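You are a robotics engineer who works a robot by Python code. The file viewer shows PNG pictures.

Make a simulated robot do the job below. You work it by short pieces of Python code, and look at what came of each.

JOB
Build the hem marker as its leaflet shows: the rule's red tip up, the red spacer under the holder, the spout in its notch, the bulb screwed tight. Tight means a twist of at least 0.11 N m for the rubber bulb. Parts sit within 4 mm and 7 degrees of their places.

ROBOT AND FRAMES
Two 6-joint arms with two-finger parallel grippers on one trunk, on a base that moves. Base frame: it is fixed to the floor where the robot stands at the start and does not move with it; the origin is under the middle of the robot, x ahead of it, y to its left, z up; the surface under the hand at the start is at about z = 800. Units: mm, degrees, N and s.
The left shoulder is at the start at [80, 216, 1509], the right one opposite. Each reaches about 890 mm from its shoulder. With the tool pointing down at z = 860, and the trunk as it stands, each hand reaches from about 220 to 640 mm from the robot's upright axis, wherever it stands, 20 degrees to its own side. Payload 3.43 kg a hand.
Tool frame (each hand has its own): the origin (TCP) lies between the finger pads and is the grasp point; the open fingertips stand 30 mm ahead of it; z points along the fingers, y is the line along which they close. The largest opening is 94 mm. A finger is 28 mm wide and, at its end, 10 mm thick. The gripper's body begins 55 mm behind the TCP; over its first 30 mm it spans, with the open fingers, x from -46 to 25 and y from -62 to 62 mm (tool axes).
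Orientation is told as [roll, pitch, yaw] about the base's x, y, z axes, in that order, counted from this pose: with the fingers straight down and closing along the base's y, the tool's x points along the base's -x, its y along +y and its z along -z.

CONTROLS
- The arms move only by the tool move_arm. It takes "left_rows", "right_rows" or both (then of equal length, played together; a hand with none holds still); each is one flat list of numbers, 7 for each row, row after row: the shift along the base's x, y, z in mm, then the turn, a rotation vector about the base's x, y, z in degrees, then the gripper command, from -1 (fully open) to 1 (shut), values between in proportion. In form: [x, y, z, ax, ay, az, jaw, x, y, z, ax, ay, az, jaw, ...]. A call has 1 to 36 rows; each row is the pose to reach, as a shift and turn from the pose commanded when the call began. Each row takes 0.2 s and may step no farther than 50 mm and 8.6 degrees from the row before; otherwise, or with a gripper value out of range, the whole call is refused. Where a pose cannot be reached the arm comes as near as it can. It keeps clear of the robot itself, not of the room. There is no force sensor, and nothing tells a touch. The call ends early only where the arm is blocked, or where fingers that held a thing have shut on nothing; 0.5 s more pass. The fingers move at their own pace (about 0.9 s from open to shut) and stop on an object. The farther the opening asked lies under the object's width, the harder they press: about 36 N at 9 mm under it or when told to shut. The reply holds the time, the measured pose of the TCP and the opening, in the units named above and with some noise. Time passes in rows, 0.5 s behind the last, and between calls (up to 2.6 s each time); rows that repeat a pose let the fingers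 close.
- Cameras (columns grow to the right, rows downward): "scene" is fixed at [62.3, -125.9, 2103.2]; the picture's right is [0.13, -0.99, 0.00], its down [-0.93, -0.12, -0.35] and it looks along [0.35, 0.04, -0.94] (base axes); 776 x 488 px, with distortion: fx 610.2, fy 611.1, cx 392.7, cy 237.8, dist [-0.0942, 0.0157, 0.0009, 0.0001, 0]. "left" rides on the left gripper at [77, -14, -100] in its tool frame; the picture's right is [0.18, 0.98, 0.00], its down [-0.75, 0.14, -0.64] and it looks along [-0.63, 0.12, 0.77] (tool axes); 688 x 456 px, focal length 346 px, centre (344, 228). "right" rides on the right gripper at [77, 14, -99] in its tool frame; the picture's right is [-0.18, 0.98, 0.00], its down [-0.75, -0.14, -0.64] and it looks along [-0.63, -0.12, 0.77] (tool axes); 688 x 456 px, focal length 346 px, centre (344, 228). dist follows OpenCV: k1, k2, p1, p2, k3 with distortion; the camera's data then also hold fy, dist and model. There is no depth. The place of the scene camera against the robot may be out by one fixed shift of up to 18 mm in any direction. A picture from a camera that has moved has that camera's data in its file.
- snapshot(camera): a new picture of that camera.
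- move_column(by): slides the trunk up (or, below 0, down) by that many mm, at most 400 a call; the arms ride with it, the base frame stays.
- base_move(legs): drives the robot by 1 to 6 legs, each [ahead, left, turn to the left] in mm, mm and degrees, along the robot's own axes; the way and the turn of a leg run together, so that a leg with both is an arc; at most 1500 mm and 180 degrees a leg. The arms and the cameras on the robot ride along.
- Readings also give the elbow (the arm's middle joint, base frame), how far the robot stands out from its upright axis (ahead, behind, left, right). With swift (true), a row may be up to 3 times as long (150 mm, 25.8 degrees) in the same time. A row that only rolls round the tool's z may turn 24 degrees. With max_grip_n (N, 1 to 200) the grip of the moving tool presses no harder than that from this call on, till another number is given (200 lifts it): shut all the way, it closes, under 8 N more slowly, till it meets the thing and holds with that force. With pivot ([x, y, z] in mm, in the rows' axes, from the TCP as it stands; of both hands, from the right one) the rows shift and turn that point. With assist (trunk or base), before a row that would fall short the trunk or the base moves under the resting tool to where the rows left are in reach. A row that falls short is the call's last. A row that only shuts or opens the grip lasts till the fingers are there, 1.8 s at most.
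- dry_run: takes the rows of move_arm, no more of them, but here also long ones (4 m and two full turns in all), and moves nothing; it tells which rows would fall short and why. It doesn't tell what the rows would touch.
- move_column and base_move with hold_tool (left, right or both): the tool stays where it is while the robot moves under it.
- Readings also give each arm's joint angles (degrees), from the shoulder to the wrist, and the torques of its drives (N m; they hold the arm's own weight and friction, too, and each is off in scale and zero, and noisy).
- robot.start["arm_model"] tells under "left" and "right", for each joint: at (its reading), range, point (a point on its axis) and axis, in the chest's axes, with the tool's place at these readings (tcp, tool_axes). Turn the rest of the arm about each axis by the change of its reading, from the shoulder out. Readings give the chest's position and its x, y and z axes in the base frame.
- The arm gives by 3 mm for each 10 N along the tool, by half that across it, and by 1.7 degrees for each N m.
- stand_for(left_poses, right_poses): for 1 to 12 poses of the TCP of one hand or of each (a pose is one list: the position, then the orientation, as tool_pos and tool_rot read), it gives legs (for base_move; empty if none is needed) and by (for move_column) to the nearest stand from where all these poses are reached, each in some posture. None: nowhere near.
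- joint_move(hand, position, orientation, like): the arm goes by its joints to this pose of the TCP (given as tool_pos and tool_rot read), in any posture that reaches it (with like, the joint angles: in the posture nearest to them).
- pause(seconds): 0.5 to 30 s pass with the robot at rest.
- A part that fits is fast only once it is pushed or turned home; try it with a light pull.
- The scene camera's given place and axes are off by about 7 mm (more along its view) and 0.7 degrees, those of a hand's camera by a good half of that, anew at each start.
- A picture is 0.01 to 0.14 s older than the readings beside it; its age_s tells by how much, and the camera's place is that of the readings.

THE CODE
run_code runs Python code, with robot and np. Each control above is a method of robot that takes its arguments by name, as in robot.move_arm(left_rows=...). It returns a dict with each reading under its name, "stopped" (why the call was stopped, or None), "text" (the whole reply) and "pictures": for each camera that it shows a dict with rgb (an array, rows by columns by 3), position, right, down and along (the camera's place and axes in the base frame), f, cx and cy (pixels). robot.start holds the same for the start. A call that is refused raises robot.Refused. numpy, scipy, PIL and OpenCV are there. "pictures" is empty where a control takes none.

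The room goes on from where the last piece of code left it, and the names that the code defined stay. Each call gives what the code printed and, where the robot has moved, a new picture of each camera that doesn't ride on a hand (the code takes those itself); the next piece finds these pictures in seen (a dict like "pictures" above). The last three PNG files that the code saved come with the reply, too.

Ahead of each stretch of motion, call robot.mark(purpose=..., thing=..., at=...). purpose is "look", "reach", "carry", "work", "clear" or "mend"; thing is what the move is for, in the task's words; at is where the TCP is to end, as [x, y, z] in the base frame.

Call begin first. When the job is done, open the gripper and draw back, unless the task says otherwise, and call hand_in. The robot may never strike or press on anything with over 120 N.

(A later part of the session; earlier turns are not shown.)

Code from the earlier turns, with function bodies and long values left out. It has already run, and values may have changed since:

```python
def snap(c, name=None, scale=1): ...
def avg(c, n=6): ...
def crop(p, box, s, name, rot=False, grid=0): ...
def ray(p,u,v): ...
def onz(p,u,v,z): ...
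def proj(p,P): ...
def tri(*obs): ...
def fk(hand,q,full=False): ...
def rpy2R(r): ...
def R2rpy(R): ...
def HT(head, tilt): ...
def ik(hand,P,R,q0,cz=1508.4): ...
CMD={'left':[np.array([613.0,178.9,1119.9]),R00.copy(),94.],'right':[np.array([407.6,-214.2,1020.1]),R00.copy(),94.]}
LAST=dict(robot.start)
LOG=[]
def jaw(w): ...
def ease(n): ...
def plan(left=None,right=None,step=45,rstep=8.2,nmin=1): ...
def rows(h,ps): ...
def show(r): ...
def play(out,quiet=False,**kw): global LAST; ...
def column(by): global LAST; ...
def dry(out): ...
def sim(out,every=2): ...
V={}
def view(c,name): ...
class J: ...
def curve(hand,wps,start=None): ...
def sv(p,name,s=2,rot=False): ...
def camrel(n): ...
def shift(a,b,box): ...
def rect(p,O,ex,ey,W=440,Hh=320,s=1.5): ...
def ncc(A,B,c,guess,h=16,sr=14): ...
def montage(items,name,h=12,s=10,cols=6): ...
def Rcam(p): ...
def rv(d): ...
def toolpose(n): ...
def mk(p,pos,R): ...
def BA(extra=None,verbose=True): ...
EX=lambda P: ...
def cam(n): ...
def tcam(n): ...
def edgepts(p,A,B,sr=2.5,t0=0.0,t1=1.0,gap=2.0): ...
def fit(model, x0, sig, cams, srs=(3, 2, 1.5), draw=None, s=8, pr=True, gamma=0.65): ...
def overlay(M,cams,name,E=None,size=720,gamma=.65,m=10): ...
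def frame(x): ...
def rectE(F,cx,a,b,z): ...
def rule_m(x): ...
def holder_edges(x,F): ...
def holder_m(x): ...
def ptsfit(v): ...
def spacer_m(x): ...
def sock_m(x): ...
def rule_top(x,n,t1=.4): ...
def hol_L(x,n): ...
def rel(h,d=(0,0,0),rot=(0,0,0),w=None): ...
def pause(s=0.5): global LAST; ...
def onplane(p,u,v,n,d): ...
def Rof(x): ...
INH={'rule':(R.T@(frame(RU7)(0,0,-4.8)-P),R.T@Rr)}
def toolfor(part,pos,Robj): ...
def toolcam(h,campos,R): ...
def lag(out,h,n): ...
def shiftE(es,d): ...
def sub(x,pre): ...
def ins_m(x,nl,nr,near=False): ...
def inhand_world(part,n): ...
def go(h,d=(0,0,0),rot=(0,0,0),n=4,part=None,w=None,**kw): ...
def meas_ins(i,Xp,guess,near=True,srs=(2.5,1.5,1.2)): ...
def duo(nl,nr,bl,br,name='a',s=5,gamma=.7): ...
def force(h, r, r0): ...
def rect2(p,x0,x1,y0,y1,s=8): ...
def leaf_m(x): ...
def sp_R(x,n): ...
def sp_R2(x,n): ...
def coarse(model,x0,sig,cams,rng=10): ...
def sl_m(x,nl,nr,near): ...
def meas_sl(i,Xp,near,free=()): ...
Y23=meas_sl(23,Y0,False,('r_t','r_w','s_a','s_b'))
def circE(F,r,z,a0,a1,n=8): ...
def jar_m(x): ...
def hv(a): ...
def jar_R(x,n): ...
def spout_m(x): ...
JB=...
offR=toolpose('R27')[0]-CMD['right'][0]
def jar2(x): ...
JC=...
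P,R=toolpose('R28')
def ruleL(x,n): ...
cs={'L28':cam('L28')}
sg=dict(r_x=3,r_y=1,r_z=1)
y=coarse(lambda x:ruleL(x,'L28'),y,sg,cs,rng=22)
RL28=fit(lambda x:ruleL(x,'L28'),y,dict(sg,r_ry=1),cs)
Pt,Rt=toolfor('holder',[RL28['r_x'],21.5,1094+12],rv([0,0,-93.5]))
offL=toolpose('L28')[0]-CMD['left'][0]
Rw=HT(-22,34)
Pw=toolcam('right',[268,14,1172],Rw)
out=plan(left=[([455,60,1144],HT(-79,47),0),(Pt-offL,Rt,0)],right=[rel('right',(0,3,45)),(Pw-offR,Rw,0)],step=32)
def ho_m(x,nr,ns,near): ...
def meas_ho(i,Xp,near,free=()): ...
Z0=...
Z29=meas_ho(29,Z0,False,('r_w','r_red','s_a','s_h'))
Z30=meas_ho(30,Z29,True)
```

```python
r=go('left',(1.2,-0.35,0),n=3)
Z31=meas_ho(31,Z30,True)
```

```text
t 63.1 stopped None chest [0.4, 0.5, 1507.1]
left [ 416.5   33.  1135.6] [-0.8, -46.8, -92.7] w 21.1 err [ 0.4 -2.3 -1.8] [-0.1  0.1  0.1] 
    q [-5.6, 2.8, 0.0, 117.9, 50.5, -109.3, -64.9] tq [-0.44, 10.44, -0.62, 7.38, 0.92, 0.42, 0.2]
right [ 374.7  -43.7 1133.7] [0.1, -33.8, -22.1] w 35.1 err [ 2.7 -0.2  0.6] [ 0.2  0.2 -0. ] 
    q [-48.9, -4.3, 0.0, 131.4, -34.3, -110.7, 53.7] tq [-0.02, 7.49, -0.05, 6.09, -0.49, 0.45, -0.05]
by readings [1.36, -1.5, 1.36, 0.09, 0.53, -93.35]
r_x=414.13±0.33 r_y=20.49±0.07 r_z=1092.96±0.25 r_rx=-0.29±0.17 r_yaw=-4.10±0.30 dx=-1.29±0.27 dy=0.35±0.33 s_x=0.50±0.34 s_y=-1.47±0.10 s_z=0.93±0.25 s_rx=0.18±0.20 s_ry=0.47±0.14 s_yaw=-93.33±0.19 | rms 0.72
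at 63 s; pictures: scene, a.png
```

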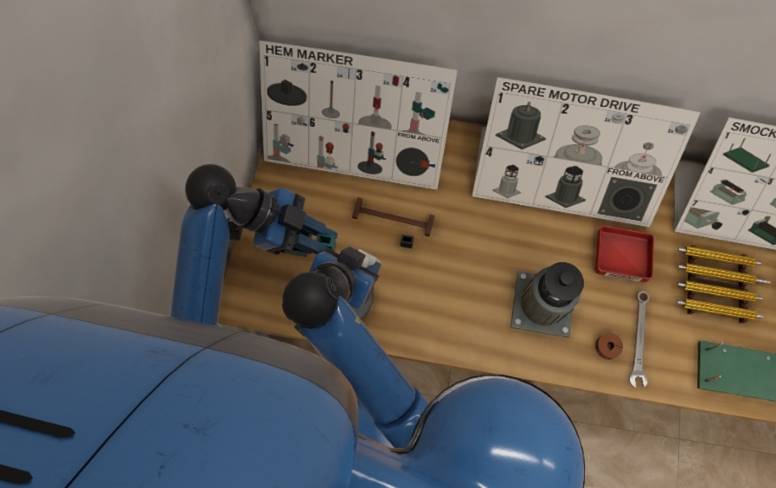

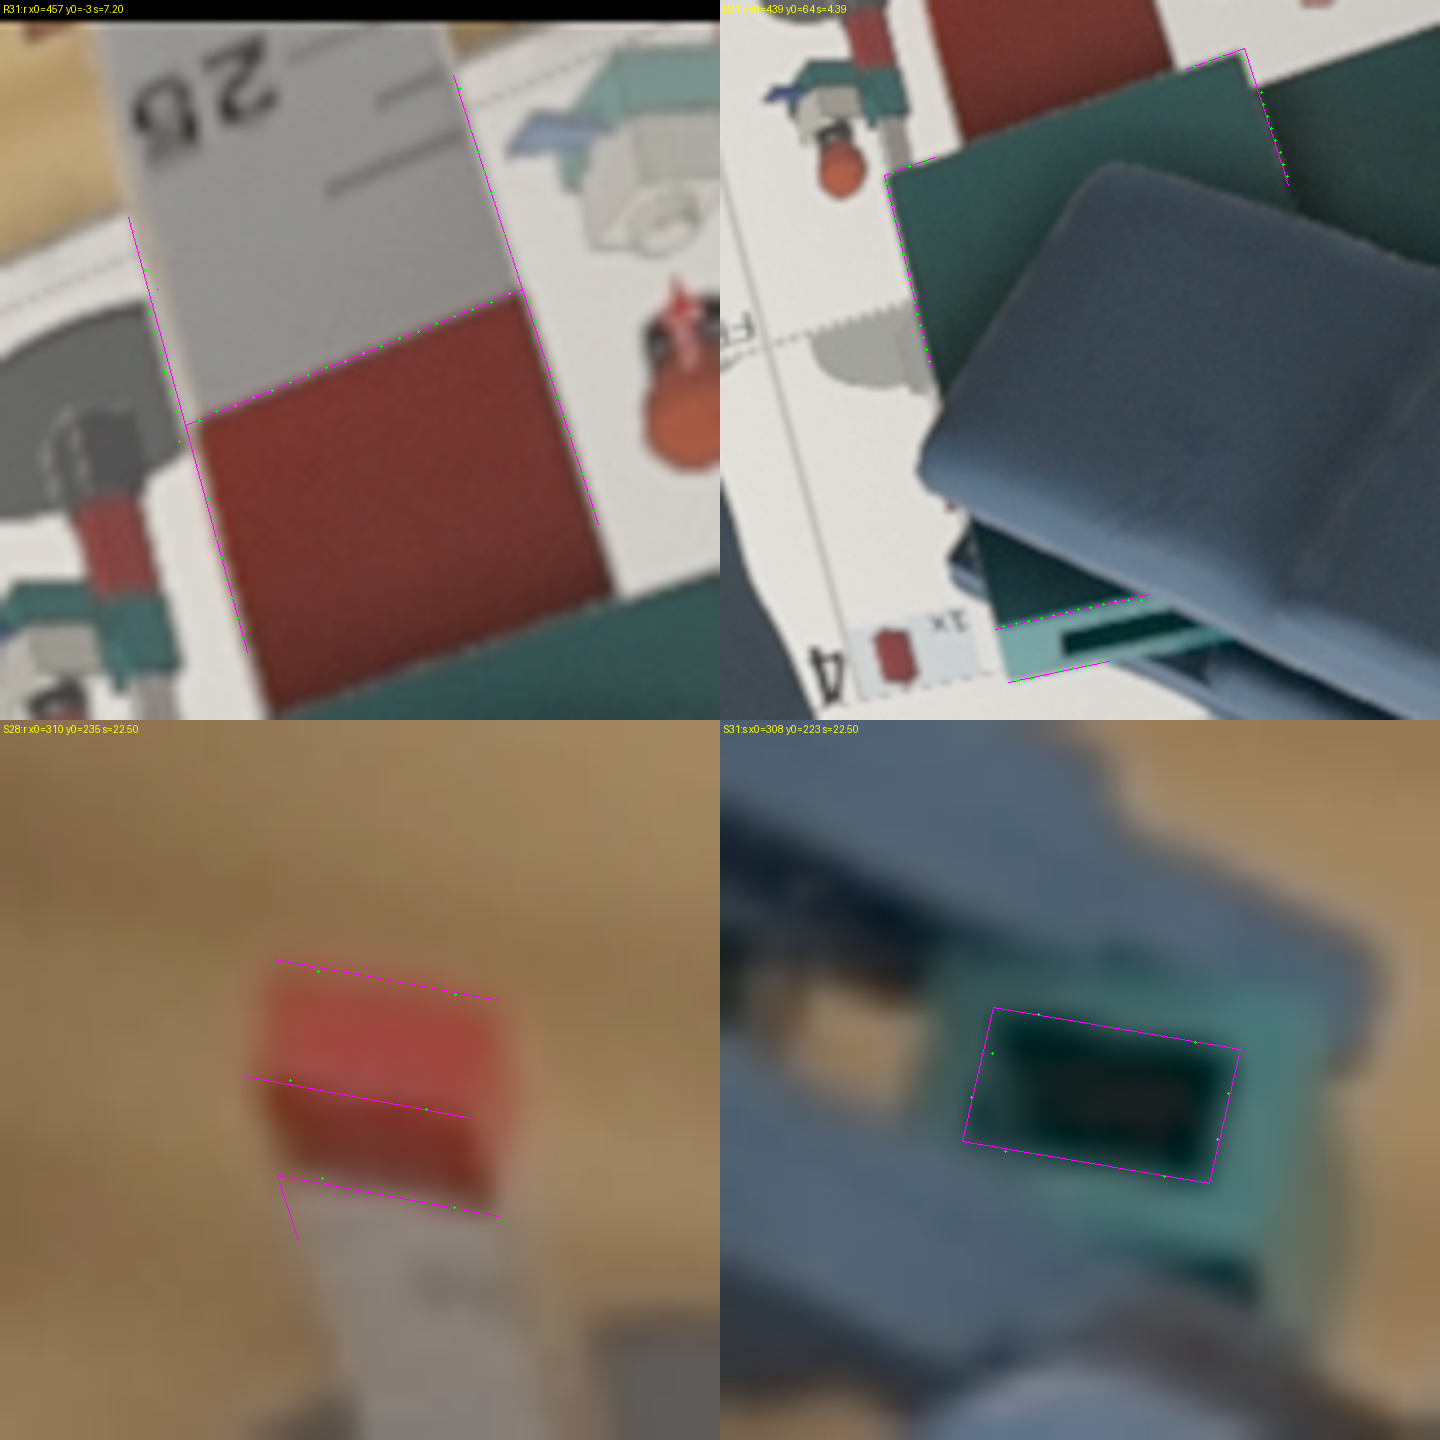

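```python
r=go('left',(-0.2,0.6,0),n=4)
Z32=meas_ho(32,Z31,True)
```

```text
t 64.3 stopped None chest [0.3, 0.5, 1507.1]
left [ 414.1   33.7 1136.1] [-0.8, -46.8, -92.8] w 21.1 err [-1.8 -2.2 -1.3] [-0.1  0.1  0. ] 
    q [-5.4, 2.6, 0.0, 118.1, 50.6, -109.5, -65.0] tq [-0.68, 9.84, -0.17, 7.39, 0.92, 0.42, 0.17]
right [ 374.6  -43.7 1133.7] [0.1, -33.8, -22.1] w 35.1 err [ 2.6 -0.2  0.6] [ 0.2  0.2 -0. ] 
    q [-48.9, -4.3, 0.0, 131.4, -34.3, -110.7, 53.7] tq [-0.26, 7.64, -0.22, 6.14, -0.56, 0.46, -0.06]
by readings [-0.5, -0.51, 1.72, 0.08, 0.52, -93.48]
r_x=413.88±0.34 r_y=20.46±0.07 r_z=1093.12±0.26 r_rx=-0.32±0.17 r_yaw=-4.05±0.29 dx=-1.14±0.27 dy=-0.07±0.33 s_x=-0.11±0.35 s_y=-0.32±0.11 s_z=1.15±0.25 s_rx=0.08±0.21 s_ry=0.47±0.14 s_yaw=-93.45±0.20 | rms 0.7
at 64 s; pictures: scene, a.png
```

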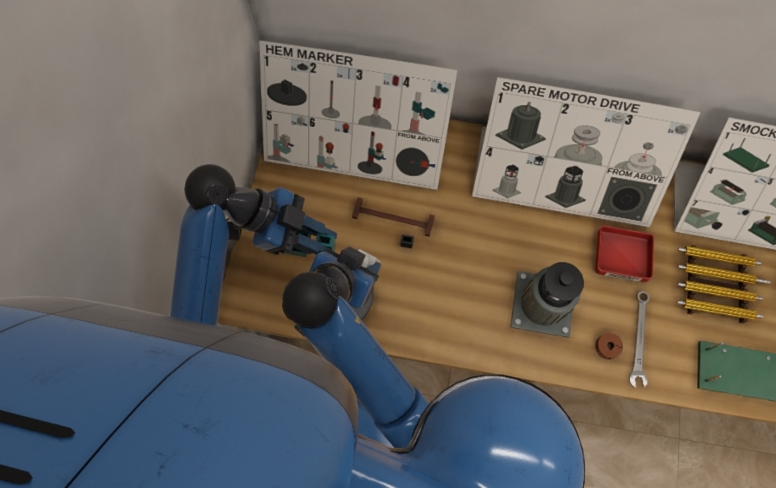

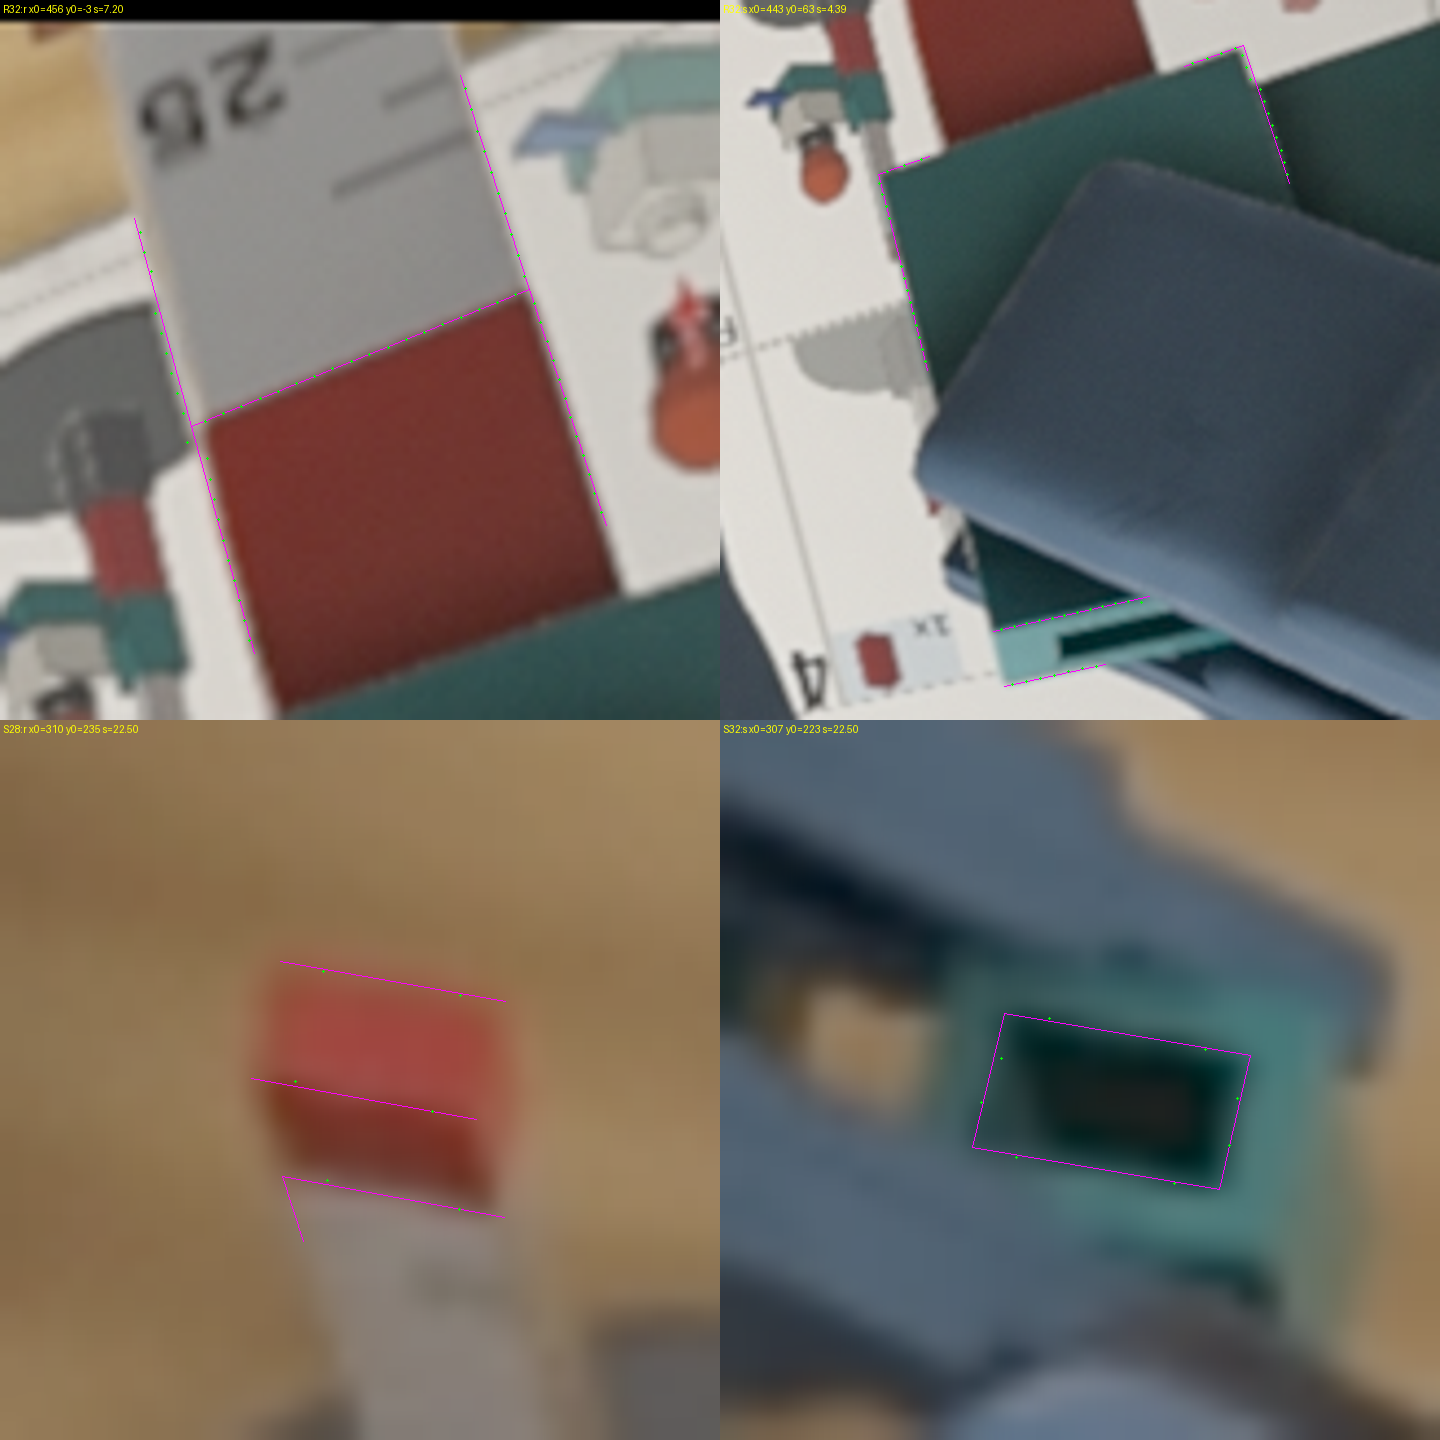

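```python
r_free=LAST
r=column(-4); print(force('left',r,r_free))
Z33=meas_ho(33,Z32,True)
```

```text
t 65.0 stopped None chest [2.3, -0.5, 1502.3]
left [ 414.    33.9 1132.4] [-0.8, -46.8, -92.8] w 21.1 err [-1.9 -2.  -1. ] [-0.1  0.1  0. ] 
    q [-5.3, 2.6, 0.0, 118.2, 50.6, -109.5, -65.0] tq [-0.63, 10.91, -0.59, 6.83, 0.87, 0.41, 0.1]
right [ 374.6  -42.7 1130.3] [0.1, -33.8, -22.1] w 35.1 err [2.6 0.8 1.2] [ 0.2  0.2 -0. ] 
    q [-48.8, -4.2, 0.0, 131.4, -34.2, -110.7, 53.6] tq [0.11, 7.4, -0.19, 5.75, -0.48, 0.52, 0.0]
[-0.3 -0.2  0.1]
by readings [-0.33, 0.09, -2.75, 0.14, 0.5, -93.44]
r_x=413.88±0.36 r_y=20.72±0.07 r_z=1092.61±0.27 r_rx=-0.41±0.17 r_yaw=-4.01±0.29 dx=-1.25±0.33 dy=-0.45±0.29 s_x=-0.49±0.38 s_y=0.32±0.10 s_z=-2.51±0.27 s_rx=-0.03±0.21 s_ry=0.41±0.15 s_yaw=-93.46±0.19 | rms 0.66
at 65 s; pictures: scene, a.png
```

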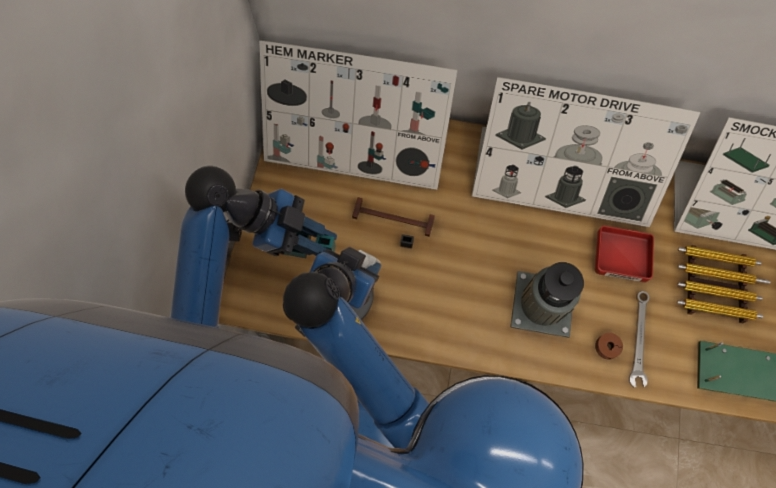

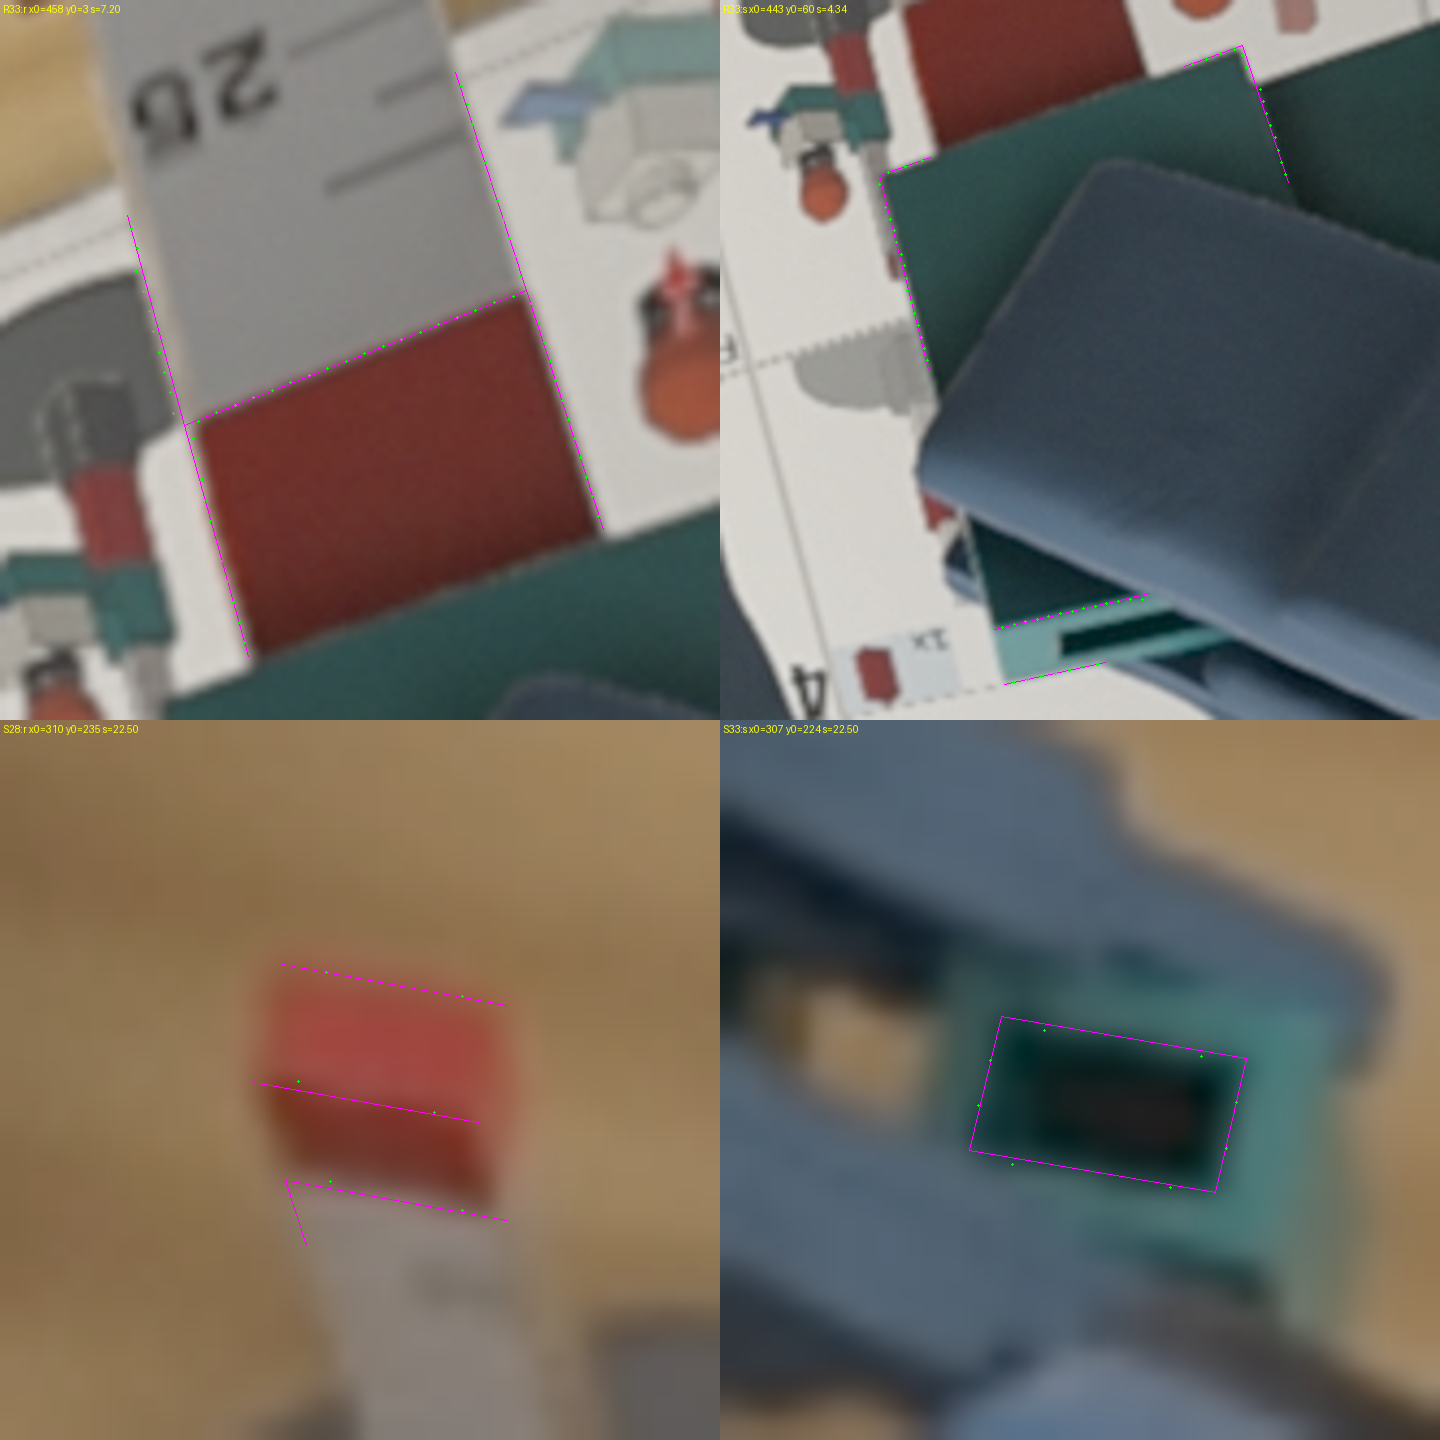

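```python
robot.mark(purpose='carry',thing='holder',at=[413,34,957])
Pl_,Rl_,_=rel('left',(-1.3,0,-174),(0,-0.4,0)); Pl_=Pl_+(CMD['left'][1]-Rl_)@INH['holder'][0]
out=plan(left=[(Pl_,Rl_,0)],right=[([352,-30,1012],HT(-22,20),0)],step=20); dry(out)
r=play(out); print(force('left',r,r_free))
sv(view('left','L34'),'a',1.5,rot=True); sv(view('right','R34'),'b',2); print(inhand_world('holder','L34'))
```

```text
every row is in reach
t 67.6 stopped None chest [1.0, -0.2, 1502.0]
left [413.9  34.5 958.2] [-0.1, -46.8, -93.4] w 21.1 err [-0.4 -1.4 -1.2] [-0.1  0.  -0.1] 
    q [-5.4, -1.7, 0.0, 91.0, 46.9, -88.2, -89.1] tq [-0.83, 7.97, -0.37, 7.0, 0.66, -0.18, 0.15]
right [ 354.   -28.5 1011.2] [0.1, -20.1, -22.3] w 35.1 err [ 2.   1.5 -0.8] [ 0.  -0.1 -0.3] 
    q [-45.5, -8.1, 0.0, 116.7, -18.7, -99.9, 63.0] tq [0.54, 6.49, -0.36, 7.0, -0.31, 0.25, -0.11]
[ 2.8 -1.8  0.2]
{'x': np.float64(412.5285984334145), 'y': np.float64(21.377777026546497), 'z': np.float64(917.2315107304016), 'rx': np.float64(0.010130078329152107), 'ry': np.float64(0.09716771519148175), 'yaw': np.float64(-93.54940170399615)}
at 68 s; pictures: scene, a.png, b.png
```

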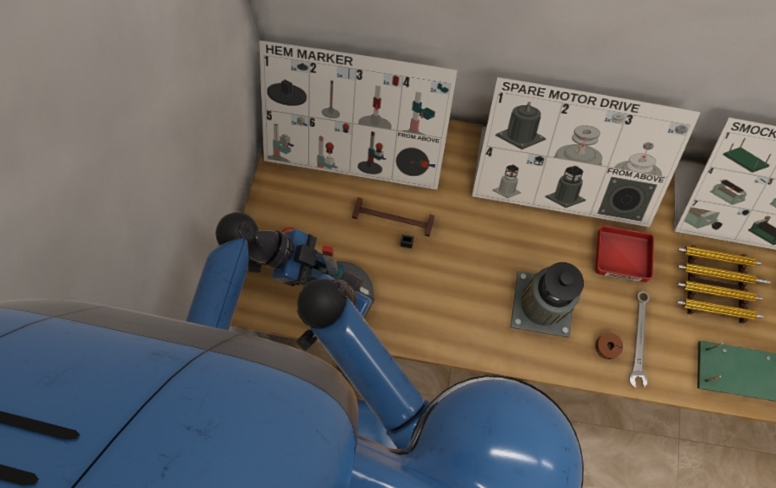

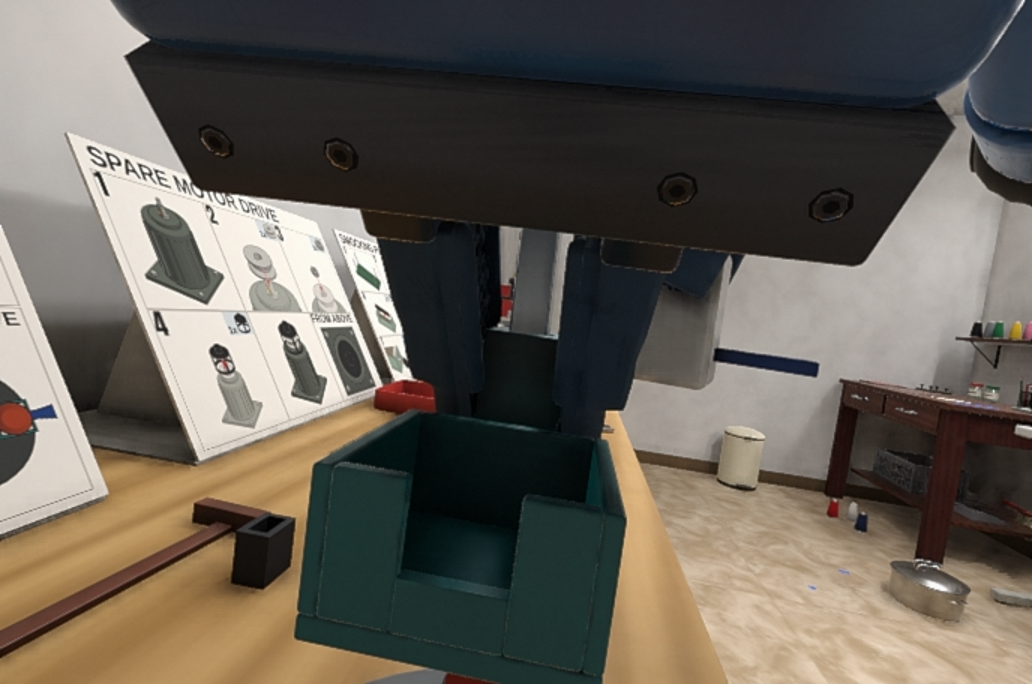

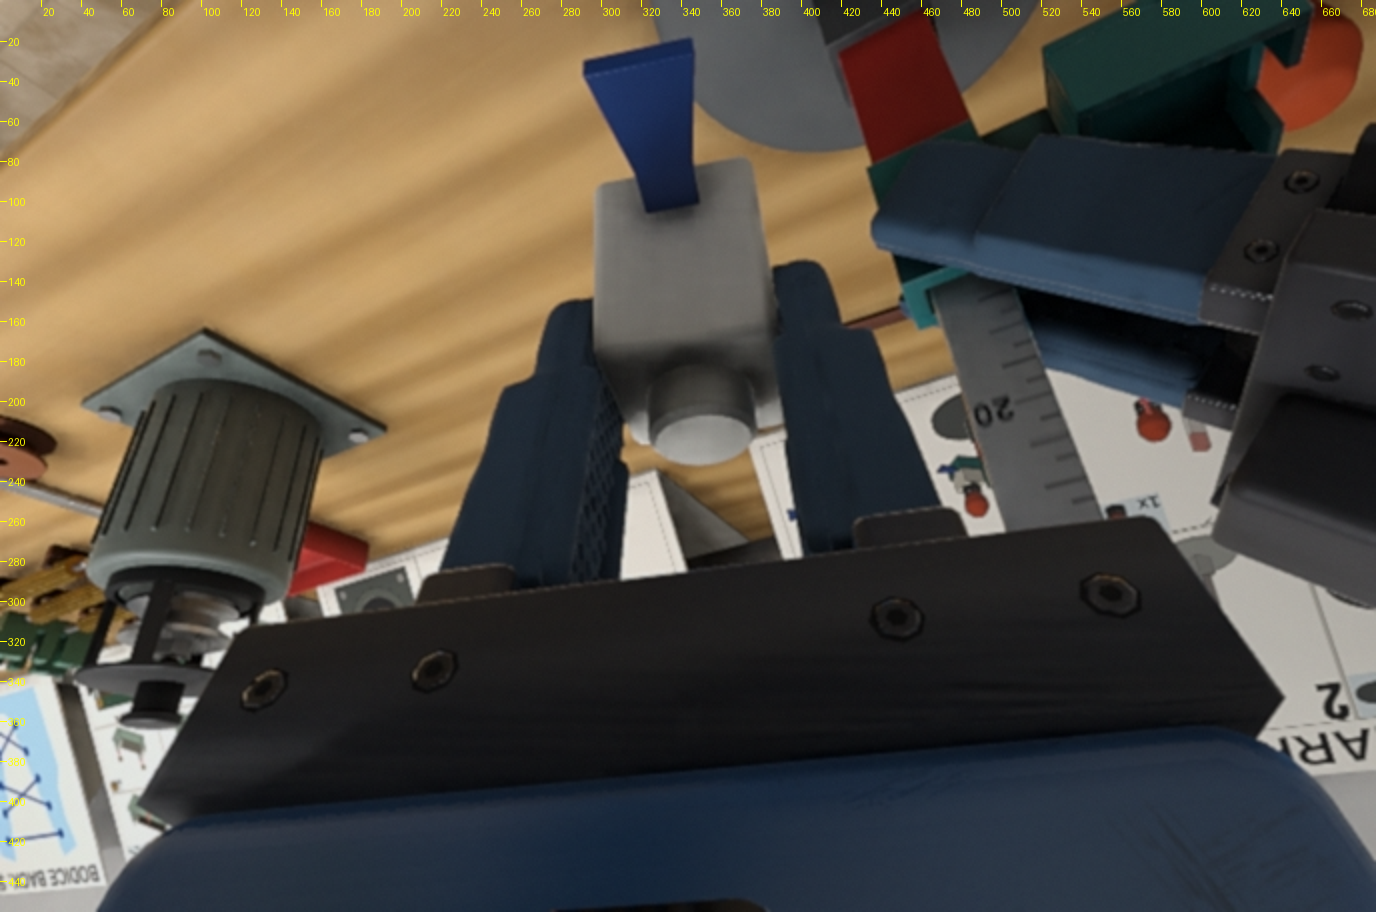

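```python
print('wall',[onz(cam('S2'),*q,0) for q in [(268,368),(274,354)]],[onz(cam('S2'),*q,80) for q in [(266,366),(271.5,353)]])
tc=tcam('L2')
print('rail front edge',onplane(tc,115,278.5,[1,0,0],24),onplane(tc,556,329,[1,0,0],24),'carriage',[onplane(tc,*q,[1,0,0],xx) for q in [(162,266),(505,307)] for xx in (15,18)],'finger',[onplane(tc,*q,[1,0,0],14) for q in [(219,174),(172,264),(458,211),(494,303)]])
def sil(p,c,prof):
    # silhouette segments of a turned body, as 3D segments
    out=[]
    for (r0,z0),(r1,z1) in zip(prof,prof[1:]):
        d=p['position']-c; D=np.hypot(*d[:2]); a=np.arctan2(d[1],d[0]); k=(r1-r0)/(z1-z0); cs_=(r0+k*(d[2]-z0))/D
        if abs(cs_)>.97: cs_=np.sign(cs_)*.97
        for s in (-1,1):
            e=hv(np.degrees(a+s*np.arccos(cs_))); out.append((c+e*r0+[0,0,z0],c+e*r1+[0,0,z1]))
    return out
def bulb_e(x,p,d=np.zeros(3),cap=True):
    c=np.array([x['x'],x['y'],x['z']])+d; F=lambda *q:c+q; v=p['position']-c; a=np.degrees(np.arctan2(v[1],v[0]))
    E=sil(p,c,[(x['r1'],x['z1']),(x['r2'],x['z2']),(x['r3'],x['z3']),(x['r4'],x['z4'])])+circE(F,x['r4'],x['z4'],a+130,a+230,3)
    E+=[(*e,.5,1) for e in sil(p,c,[(x['r0'],x['hc']),(x['r1'],x['z1'])])]
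    if cap: E+=sil(p,c,[(x['rc'],0),(x['rc'],x['hc'])])+circE(F,x['rc'],0,a-75,a+75,5)
    return E
b0=dict(x=519.2,y=146.3,z=800,rc=15.3,hc=14,r0=10.5,r1=17.5,z1=29,r2=20,z2=41,r3=17,z3=52,r4=10,z4=58.5,ex=0,ey=0,ez=0)
cs={n:cam(n) for n in ('R26','L2','R20')}
bm=lambda x:{'R26':bulb_e(x,cs['R26']),'R20':bulb_e(x,cs['R20']),'L2':bulb_e(x,cs['L2'],np.array([x['ex'],x['ey'],x['ez']]),False)}
BU=fit(bm,b0,{**{k:3 for k in b0},'z':.4,'ex':1,'ey':1,'ez':1},cs,srs=(5,4,3,2,1.5),draw='a')
def clear_rule(P,R,w,rule=(413,21.5),top=1094):
    pts=np.array([[rule[0]+a,rule[1]+b,z] for a in (-5.5,5.5) for b in (-9.3,0,9.3) for z in np.arange(top,940,-4)]); Q=(pts-P)@R
    boxes=[((-25,-50,-130),(25,50,-55)),((-46,-22,-90),(-25,22,-55)),((-16,-w/2-17,-55),(16,w/2+17,8)),((-14,-w/2-10,8),(14,w/2+10,30)),((55,-35,-125),(98,35,-82))]
    return min(np.linalg.norm(np.maximum(0,np.maximum(np.array(a)-Q,Q-b)),axis=1).min() for a,b in boxes)
Pt,Rt=toolfor('jar',np.array([412.5,21.4,948])-53.5*hv(-93.5),rv([0,0,-93.5])); print(Pt); offR=np.array([2.,1,0])
outR=plan(right=[([336,22,1011],HT(-40,20),0),([364,80,1011],HT(-70,20),0),(Pt-offR,Rt,0)],step=25); sim(outR); print([round(clear_rule(p+offR,R,35)) for p,R,w in outR['right']])
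```

```text
wall [array([336.7, 320.8,   0. ]), array([386.7, 308.9,   0. ])] [array([332. , 311.2,  80. ]), array([376.7, 300.9,  80. ])]
rail front edge [ 24.  -46.  -55.6] [ 24.   46.  -55.5] carriage [array([ 15. , -43.5, -43.4]), array([ 18. , -42.1, -45.9]), array([ 15. ,  43.1, -43.3]), array([ 18. ,  40.6, -45.8])] finger [array([ 14. , -42.4,   0.1]), array([ 14. , -42.1, -41.5]), array([14. , 41.7, -0.4]), array([ 14. ,  41.1, -41.5])]
x=520.12±0.63 y=147.30±0.25 z=799.65±0.36 rc=15.42±0.06 hc=14.77±2.80 r0=9.32±1.97 r1=18.83±0.09 z1=28.33±0.24 r2=20.50±0.08 z2=43.31±0.34 r3=19.18±0.22 z3=47.54±0.45 r4=12.11±0.11 z4=59.35±0.19 ex=-0.95±0.43 ey=0.28±0.52 ez=0.95±0.15 | rms 0.79
[ 418.2   83.5 1010.1]
right 0 [ 348.   -21.5 1011.8] [ -47.7   -7.4    0.   116.   -19.4 -101.7   67.2] 0.0
right 2 [ 336.1   18.9 1011. ] [ -54.2   -1.     0.   109.3  -21.1 -108.1   86.3] 0.0
right 4 [ 343.8   56.5 1011. ] [ -56.     7.2    0.    99.6  -20.4 -112.5  103. ] 0.0
right 6 [ 362.7   79.7 1011. ] [ -54.6   14.5    0.    89.9  -18.3 -114.6  117.4] 0.0
right 7 [ 375.    81.2 1010.9] [ -52.7   17.     0.    86.2  -17.1 -115.   123.7] 1.2
right 8 [ 391.9   82.1 1010.6] [ -50.5   20.     0.    81.6  -15.8 -115.   129.6] 1.5
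right 10 [ 416.2   82.5 1010.1] [ -47.4   24.2    0.    75.2  -14.  -114.7  136.6] 0.0
[28, 31, 34, 33, 35, 38, 38, 33, 29, 28, 29]
at 68 s; pictures: a.png
```

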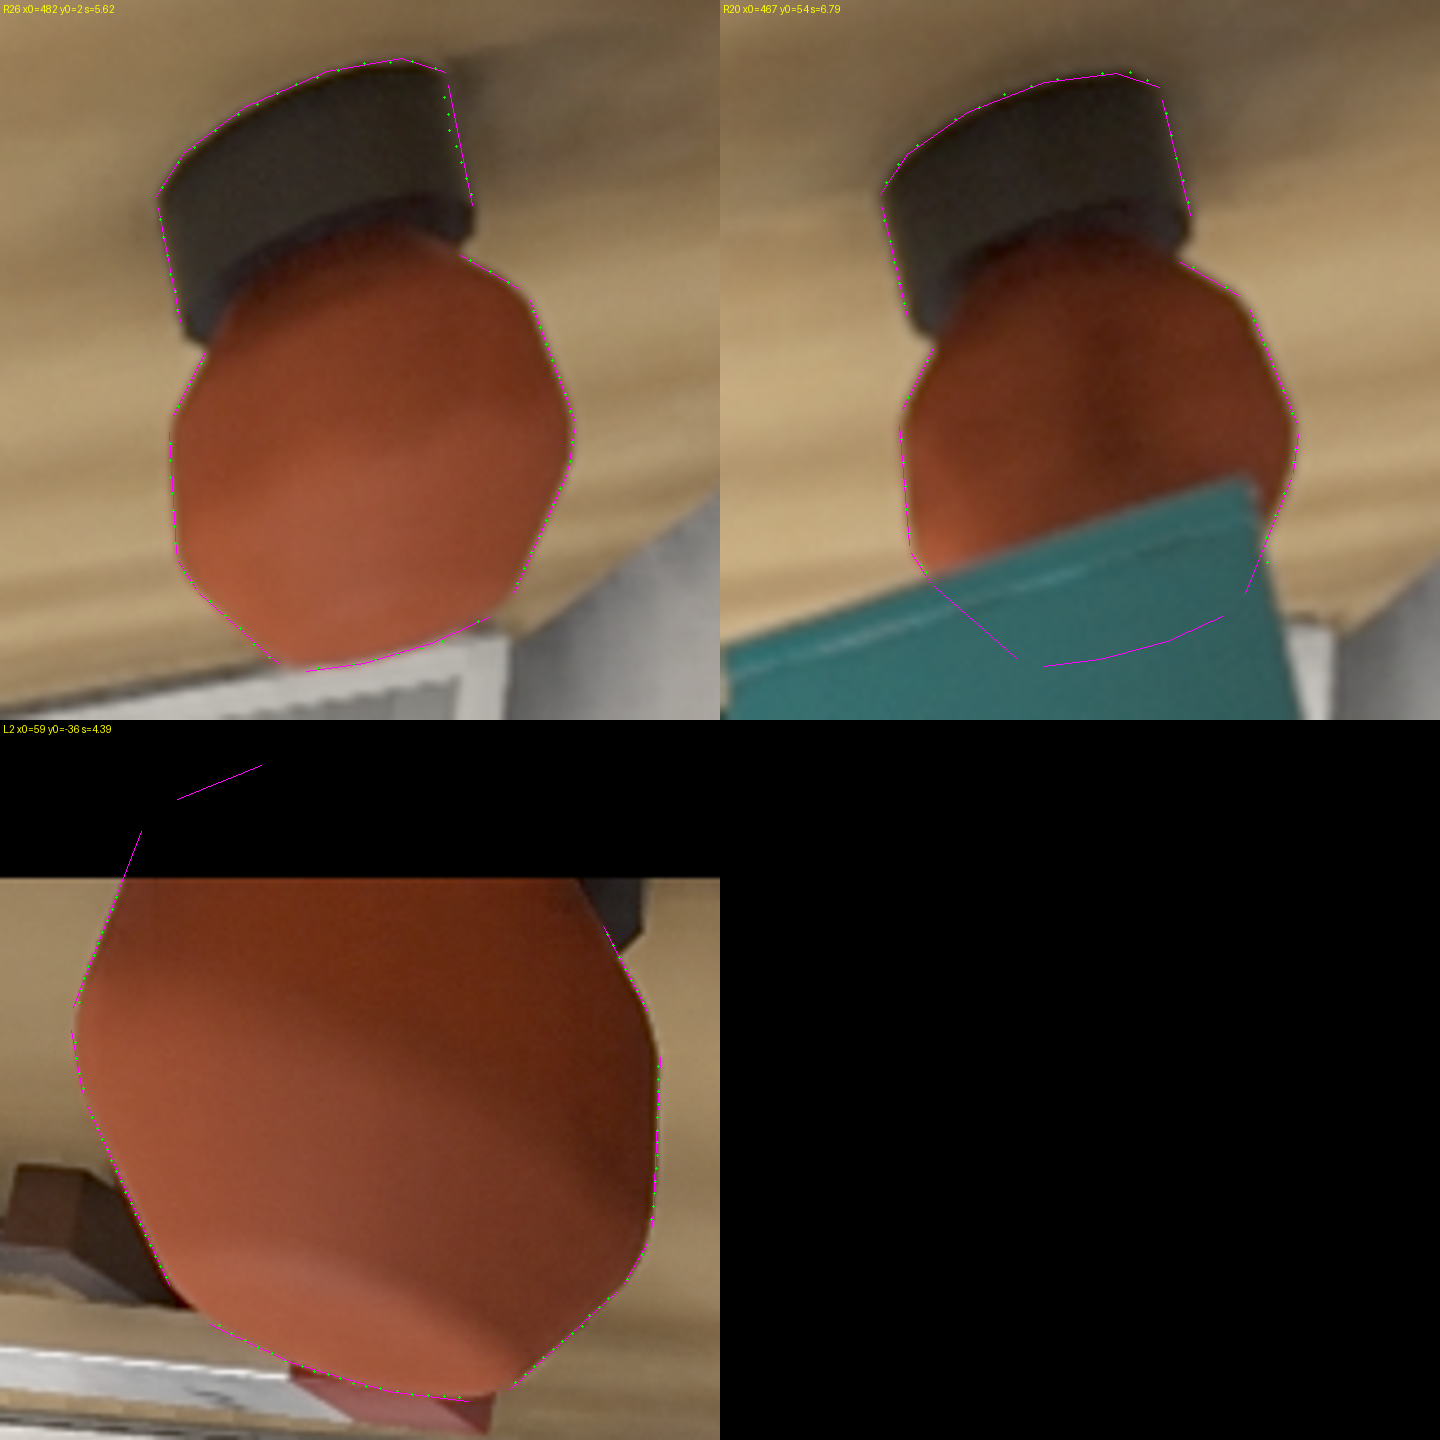

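```python
crop(V['S2'],(200,300,320,400),9,'a',grid=10)
# room corner: vertical line seen by the scene camera and the left camera
A=[];b=[]
for n,uv in [('S9',(249.5,3)),('S9',(258,36)),('L1',(437,175)),('L1',(444,120))]:
    o,d=ray(cam(n),*uv); nn_=np.array([-d[1],d[0]])/np.hypot(d[0],d[1]); A.append(nn_); b.append(nn_@o[:2])
print('corner',np.linalg.lstsq(np.array(A),np.array(b),rcond=None)[0])
print([(r_['t'],r_['stands out'][2],r_['left_joint torques'][0]) for r_,c in LOG[:4]])
for h in ('left','right'):
    print(h,[(z,ik(h,np.array([415.8,74.8,z]),HT(86.5,0),[-25,10,0,100,0,-100,100 if h=='left' else -40],1508)[0].round(1).tolist()) for z in (1025,1035,1045,1055)])
for dz in (-50,-70,-90): print(dz,ik('right',np.array([519.5,147,865.]),HT(120,0),[-40,30,0,50,0,-80,-80],1508+dz))
```

```text
corner [932.3 269.5]
[(3.9, 317.0, 3.65), (9.0, 305.0, -0.47), (11.7, 305.0, -0.04), (13.9, 305.0, -0.41)]
left [(1025, [-22.7, 2.8, 0.0, 108.7, 0.0, -111.5, 109.2]), (1035, [-22.7, 3.2, 0.0, 110.1, 0.0, -113.3, 109.2]), (1045, [-22.7, 3.6, 0.0, 111.4, 0.0, -115.0, 109.2]), (1055, [-22.7, 3.3, 0.0, 113.1, 0.0, -115.0, 109.2])]
right [(1025, [-41.0, 15.1, 0.0, 92.7, 0.0, -107.8, -45.5]), (1035, [-41.0, 15.4, 0.0, 94.1, 0.0, -109.5, -45.5]), (1045, [-41.0, 15.8, 0.0, 95.4, 0.0, -111.2, -45.5]), (1055, [-41.0, 16.2, 0.0, 96.7, 0.0, -112.9, -45.5])]
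-50 (array([-39.6,  49.8,   0. ,  12.5,   0. , -61.5, -80.4]), np.float64(4.006374107594265))
-70 (array([-39.6,  44.3,   0. ,  27.5,   0. , -71.8, -80.4]), np.float64(5.605922820290573e-13))
-90 (array([-39.6,  40.9,   0. ,  37.7,   0. , -78.7, -80.4]), np.float64(4.343872851449245e-13))
at 68 s; pictures: a.png
```

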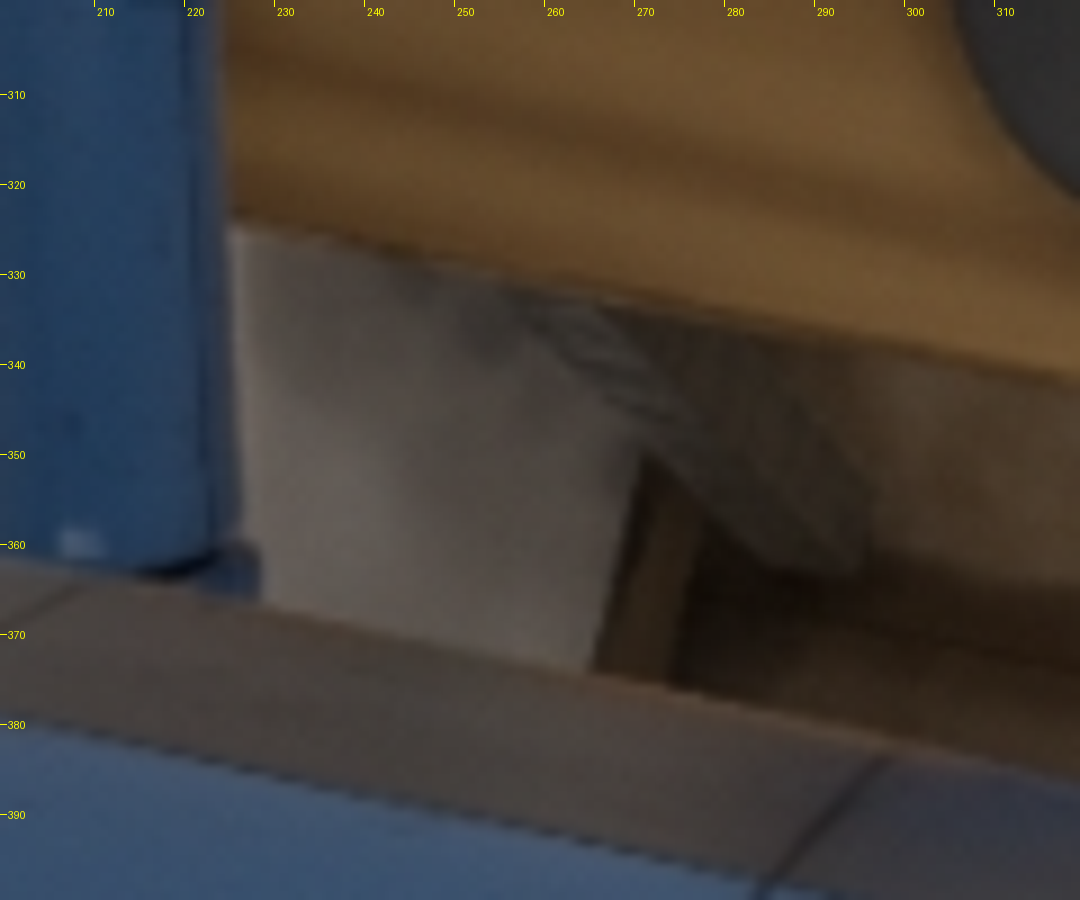

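```python
r0=LAST
r=play({'left':[rel('left',(0,0,-1.6)),rel('left',(0,0,-2.6))]},quiet=True); view('left','L35'); print(force('left',r,r0),inhand_world('holder','L35'))
robot.mark(purpose='clear',thing='holder',at=[222,228,945])
r=play({'left':[rel('left',w=46)]},quiet=True)
r=column(5.5); print(r['trunk travel left (down, up)'])
offR=np.array([2.,1,0])
oL=plan(left=[([416,70,995],HT(-93,42),46),([335,150,990],HT(-50,20),56),([222,228,945],HT(0,0),60)],step=35)['left']
oR=plan(right=[([337,22,1011],HT(-40,20),0),([366,78,1011],HT(-70,19),0),(Pt-offR,Rt,0)],step=25)['right']
n0=7; out={'right':[tuple(CMD['right'])]*n0+oR}; out['left']=oL+[oL[-1]]*(len(out['right'])-len(oL)); print(len(oL),len(oR))
def blobs(h,P,R): return np.array([P+R@np.array(q) for q in [(0,0,-205),(0,0,-150),(0,30,-80),(0,-30,-80),(77,-14 if h=='left' else 14,-105),(0,0,0),(13,0,40)]])
print('hand gap',[round(np.linalg.norm(blobs('left',*a[:2])[:,None]-blobs('right',*b[:2])[None],axis=2).min()) for a,b in zip(out['left'],out['right'])])
print('max y',[round(blobs('left',*a[:2])[:,1].max()) for a in oL]); sim(out,4); dry(out)
```

```text
[-0.4 -0.1  8.7] {'x': np.float64(412.5172753336544), 'y': np.float64(21.32548925843198), 'z': np.float64(917.3141595265869), 'rx': np.float64(-0.12122111486668909), 'ry': np.float64(-0.0728334532543326), 'yaw': np.float64(-93.47311684154832)}
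t 70.0 stopped None chest [-0.3, 0.1, 1507.9]
left [413.4  33.7 960.5] [-0.1, -46.6, -93.4] w 46.2 err [-0.9 -2.2 -1.8] [ 0.1  0.  -0.1] 
    q [-5.4, -1.7, 0.0, 90.6, 46.7, -87.8, -89.4] tq [-0.56, 8.4, -0.21, 6.96, 0.77, -0.23, 0.16]
right [ 353.9  -28.2 1017. ] [0.1, -20.1, -22.3] w 35.1 err [ 1.9  1.8 -0.5] [ 0.  -0.1 -0.3] 
    q [-45.6, -8.2, 0.0, 116.8, -18.8, -100.1, 63.0] tq [-0.54, 6.53, -0.19, 7.14, -0.45, 0.16, -0.02]
[-839.0, 1.0]
16 11
hand gap [93, 107, 122, 134, 142, 143, 140, 124, 97, 69, 51, 55, 82, 113, 146, 177, 190, 196]
max y [193, 208, 216, 222, 226, 227, 226, 224, 224, 223, 222, 229, 239, 248, 255, 258]
right 0 [ 352.   -30.  1017.5] [ -45.8   -8.5    0.   117.   -18.8 -100.2   63.1] 0.0
right 4 [ 352.   -30.  1017.5] [ -45.8   -8.5    0.   117.   -18.8 -100.2   63.1] 0.0
right 8 [ 341.    -1.5 1013.1] [ -51.4   -4.7    0.   112.5  -20.5 -104.2   76.8] 0.0
right 12 [ 354.4   69.5 1011. ] [ -55.    10.8    0.    94.   -18.7 -112.5  110.5] 0.0
right 16 [ 409.2   82.4 1010.3] [ -48.3   22.9    0.    76.2  -14.4 -113.9  134.8] 0.0
right 17 [ 416.2   82.5 1010.1] [ -47.4   24.2    0.    74.2  -13.9 -113.7  136.9] 0.0
left 0 [415.3  48.1 975.7] [ -3.7  -1.9   0.   94.1  45.2 -91.3 -88.1] 0.0
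left 4 [387.4 115.9 993.6] [  0.7 -12.    0.  112.8  30.2 -92.1 -68.4] 0.0
left 8 [323.2 159.6 988.2] [ -2.8 -24.9   0.  125.1  12.3 -87.3 -40.5] 0.0
left 12 [260.1 204.8 964.6] [  0.7 -31.8   0.  126.2   3.6 -89.1 -16.1] 0.0
left 16 [222. 228. 945.] [  5.1 -34.6   0.  124.3  -0.  -89.7  -5.1] 0.0
left 17 [222. 228. 945.] [  5.1 -34.6   0.  124.3  -0.  -89.7  -5.1] 0.0
every row is in reach
at 70 s; pictures: scene
```

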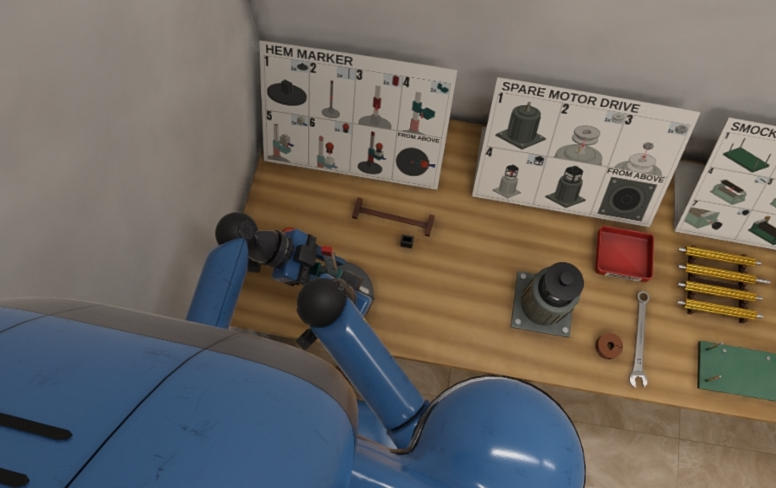

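```python
Pt=Pt+[0,0,1.5]
oR=plan(right=[([337,22,1014],HT(-40,20),0),([366,78,1013],HT(-70,19),0),(Pt-offR,Rt,0)],step=25)['right']
n0=12; out={'right':[tuple(CMD['right'])]*n0+oR}; out['left']=oL+[oL[-1]]*(len(out['right'])-len(oL))
g=[round(np.linalg.norm(blobs('left',*a[:2])[:,None]-blobs('right',*b[:2])[None],axis=2).min()) for a,b in zip(out['left'],out['right'])]; print(g); assert min(g[2:])>100
dry(out)
robot.mark(purpose='carry',thing='chalk jar with spout (the left hand clears)',at=[float(v) for v in Pt.round()])
r=play(out)
sv(view('left','L36'),'a',1.5,rot=True); sv(view('right','R36'),'b',2); print(inhand_world('jar','R36')); view('scene','S36');
```

```text
[93, 107, 122, 134, 142, 143, 140, 136, 138, 142, 148, 155, 151, 134, 119, 109, 106, 110, 126, 150, 178, 191, 197]
every row is in reach
t 74.9 stopped None chest [0.2, 0.2, 1507.8]
left [220.9 225.  944.2] [0.1, 0.1, -0.2] w 60.1 err [-1.1 -3.  -0.8] [ 0.1  0.1 -0.2] 
    q [4.1, -34.7, 0.0, 124.2, 0.0, -89.5, -4.2] tq [-0.3, -0.84, -0.61, 6.75, -0.05, -0.18, 0.13]
right [ 418.8   84.2 1013.1] [-0.1, -20.3, -93.3] w 35.1 err [2.6 1.7 1.5] [0.  0.2 0. ] 
    q [-47.2, 24.9, 0.0, 73.7, -13.9, -114.0, 136.6] tq [0.42, 17.58, -0.13, 6.1, -0.34, -0.28, -0.12]
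{'x': np.float64(416.77433641500676), 'y': np.float64(75.93124390188927), 'z': np.float64(950.2172797398966), 'rx': np.float64(-0.05346956318873611), 'ry': np.float64(0.13260388550023874), 'yaw': np.float64(-93.44828334544677)}
at 75 s; pictures: scene, a.png, b.png
```

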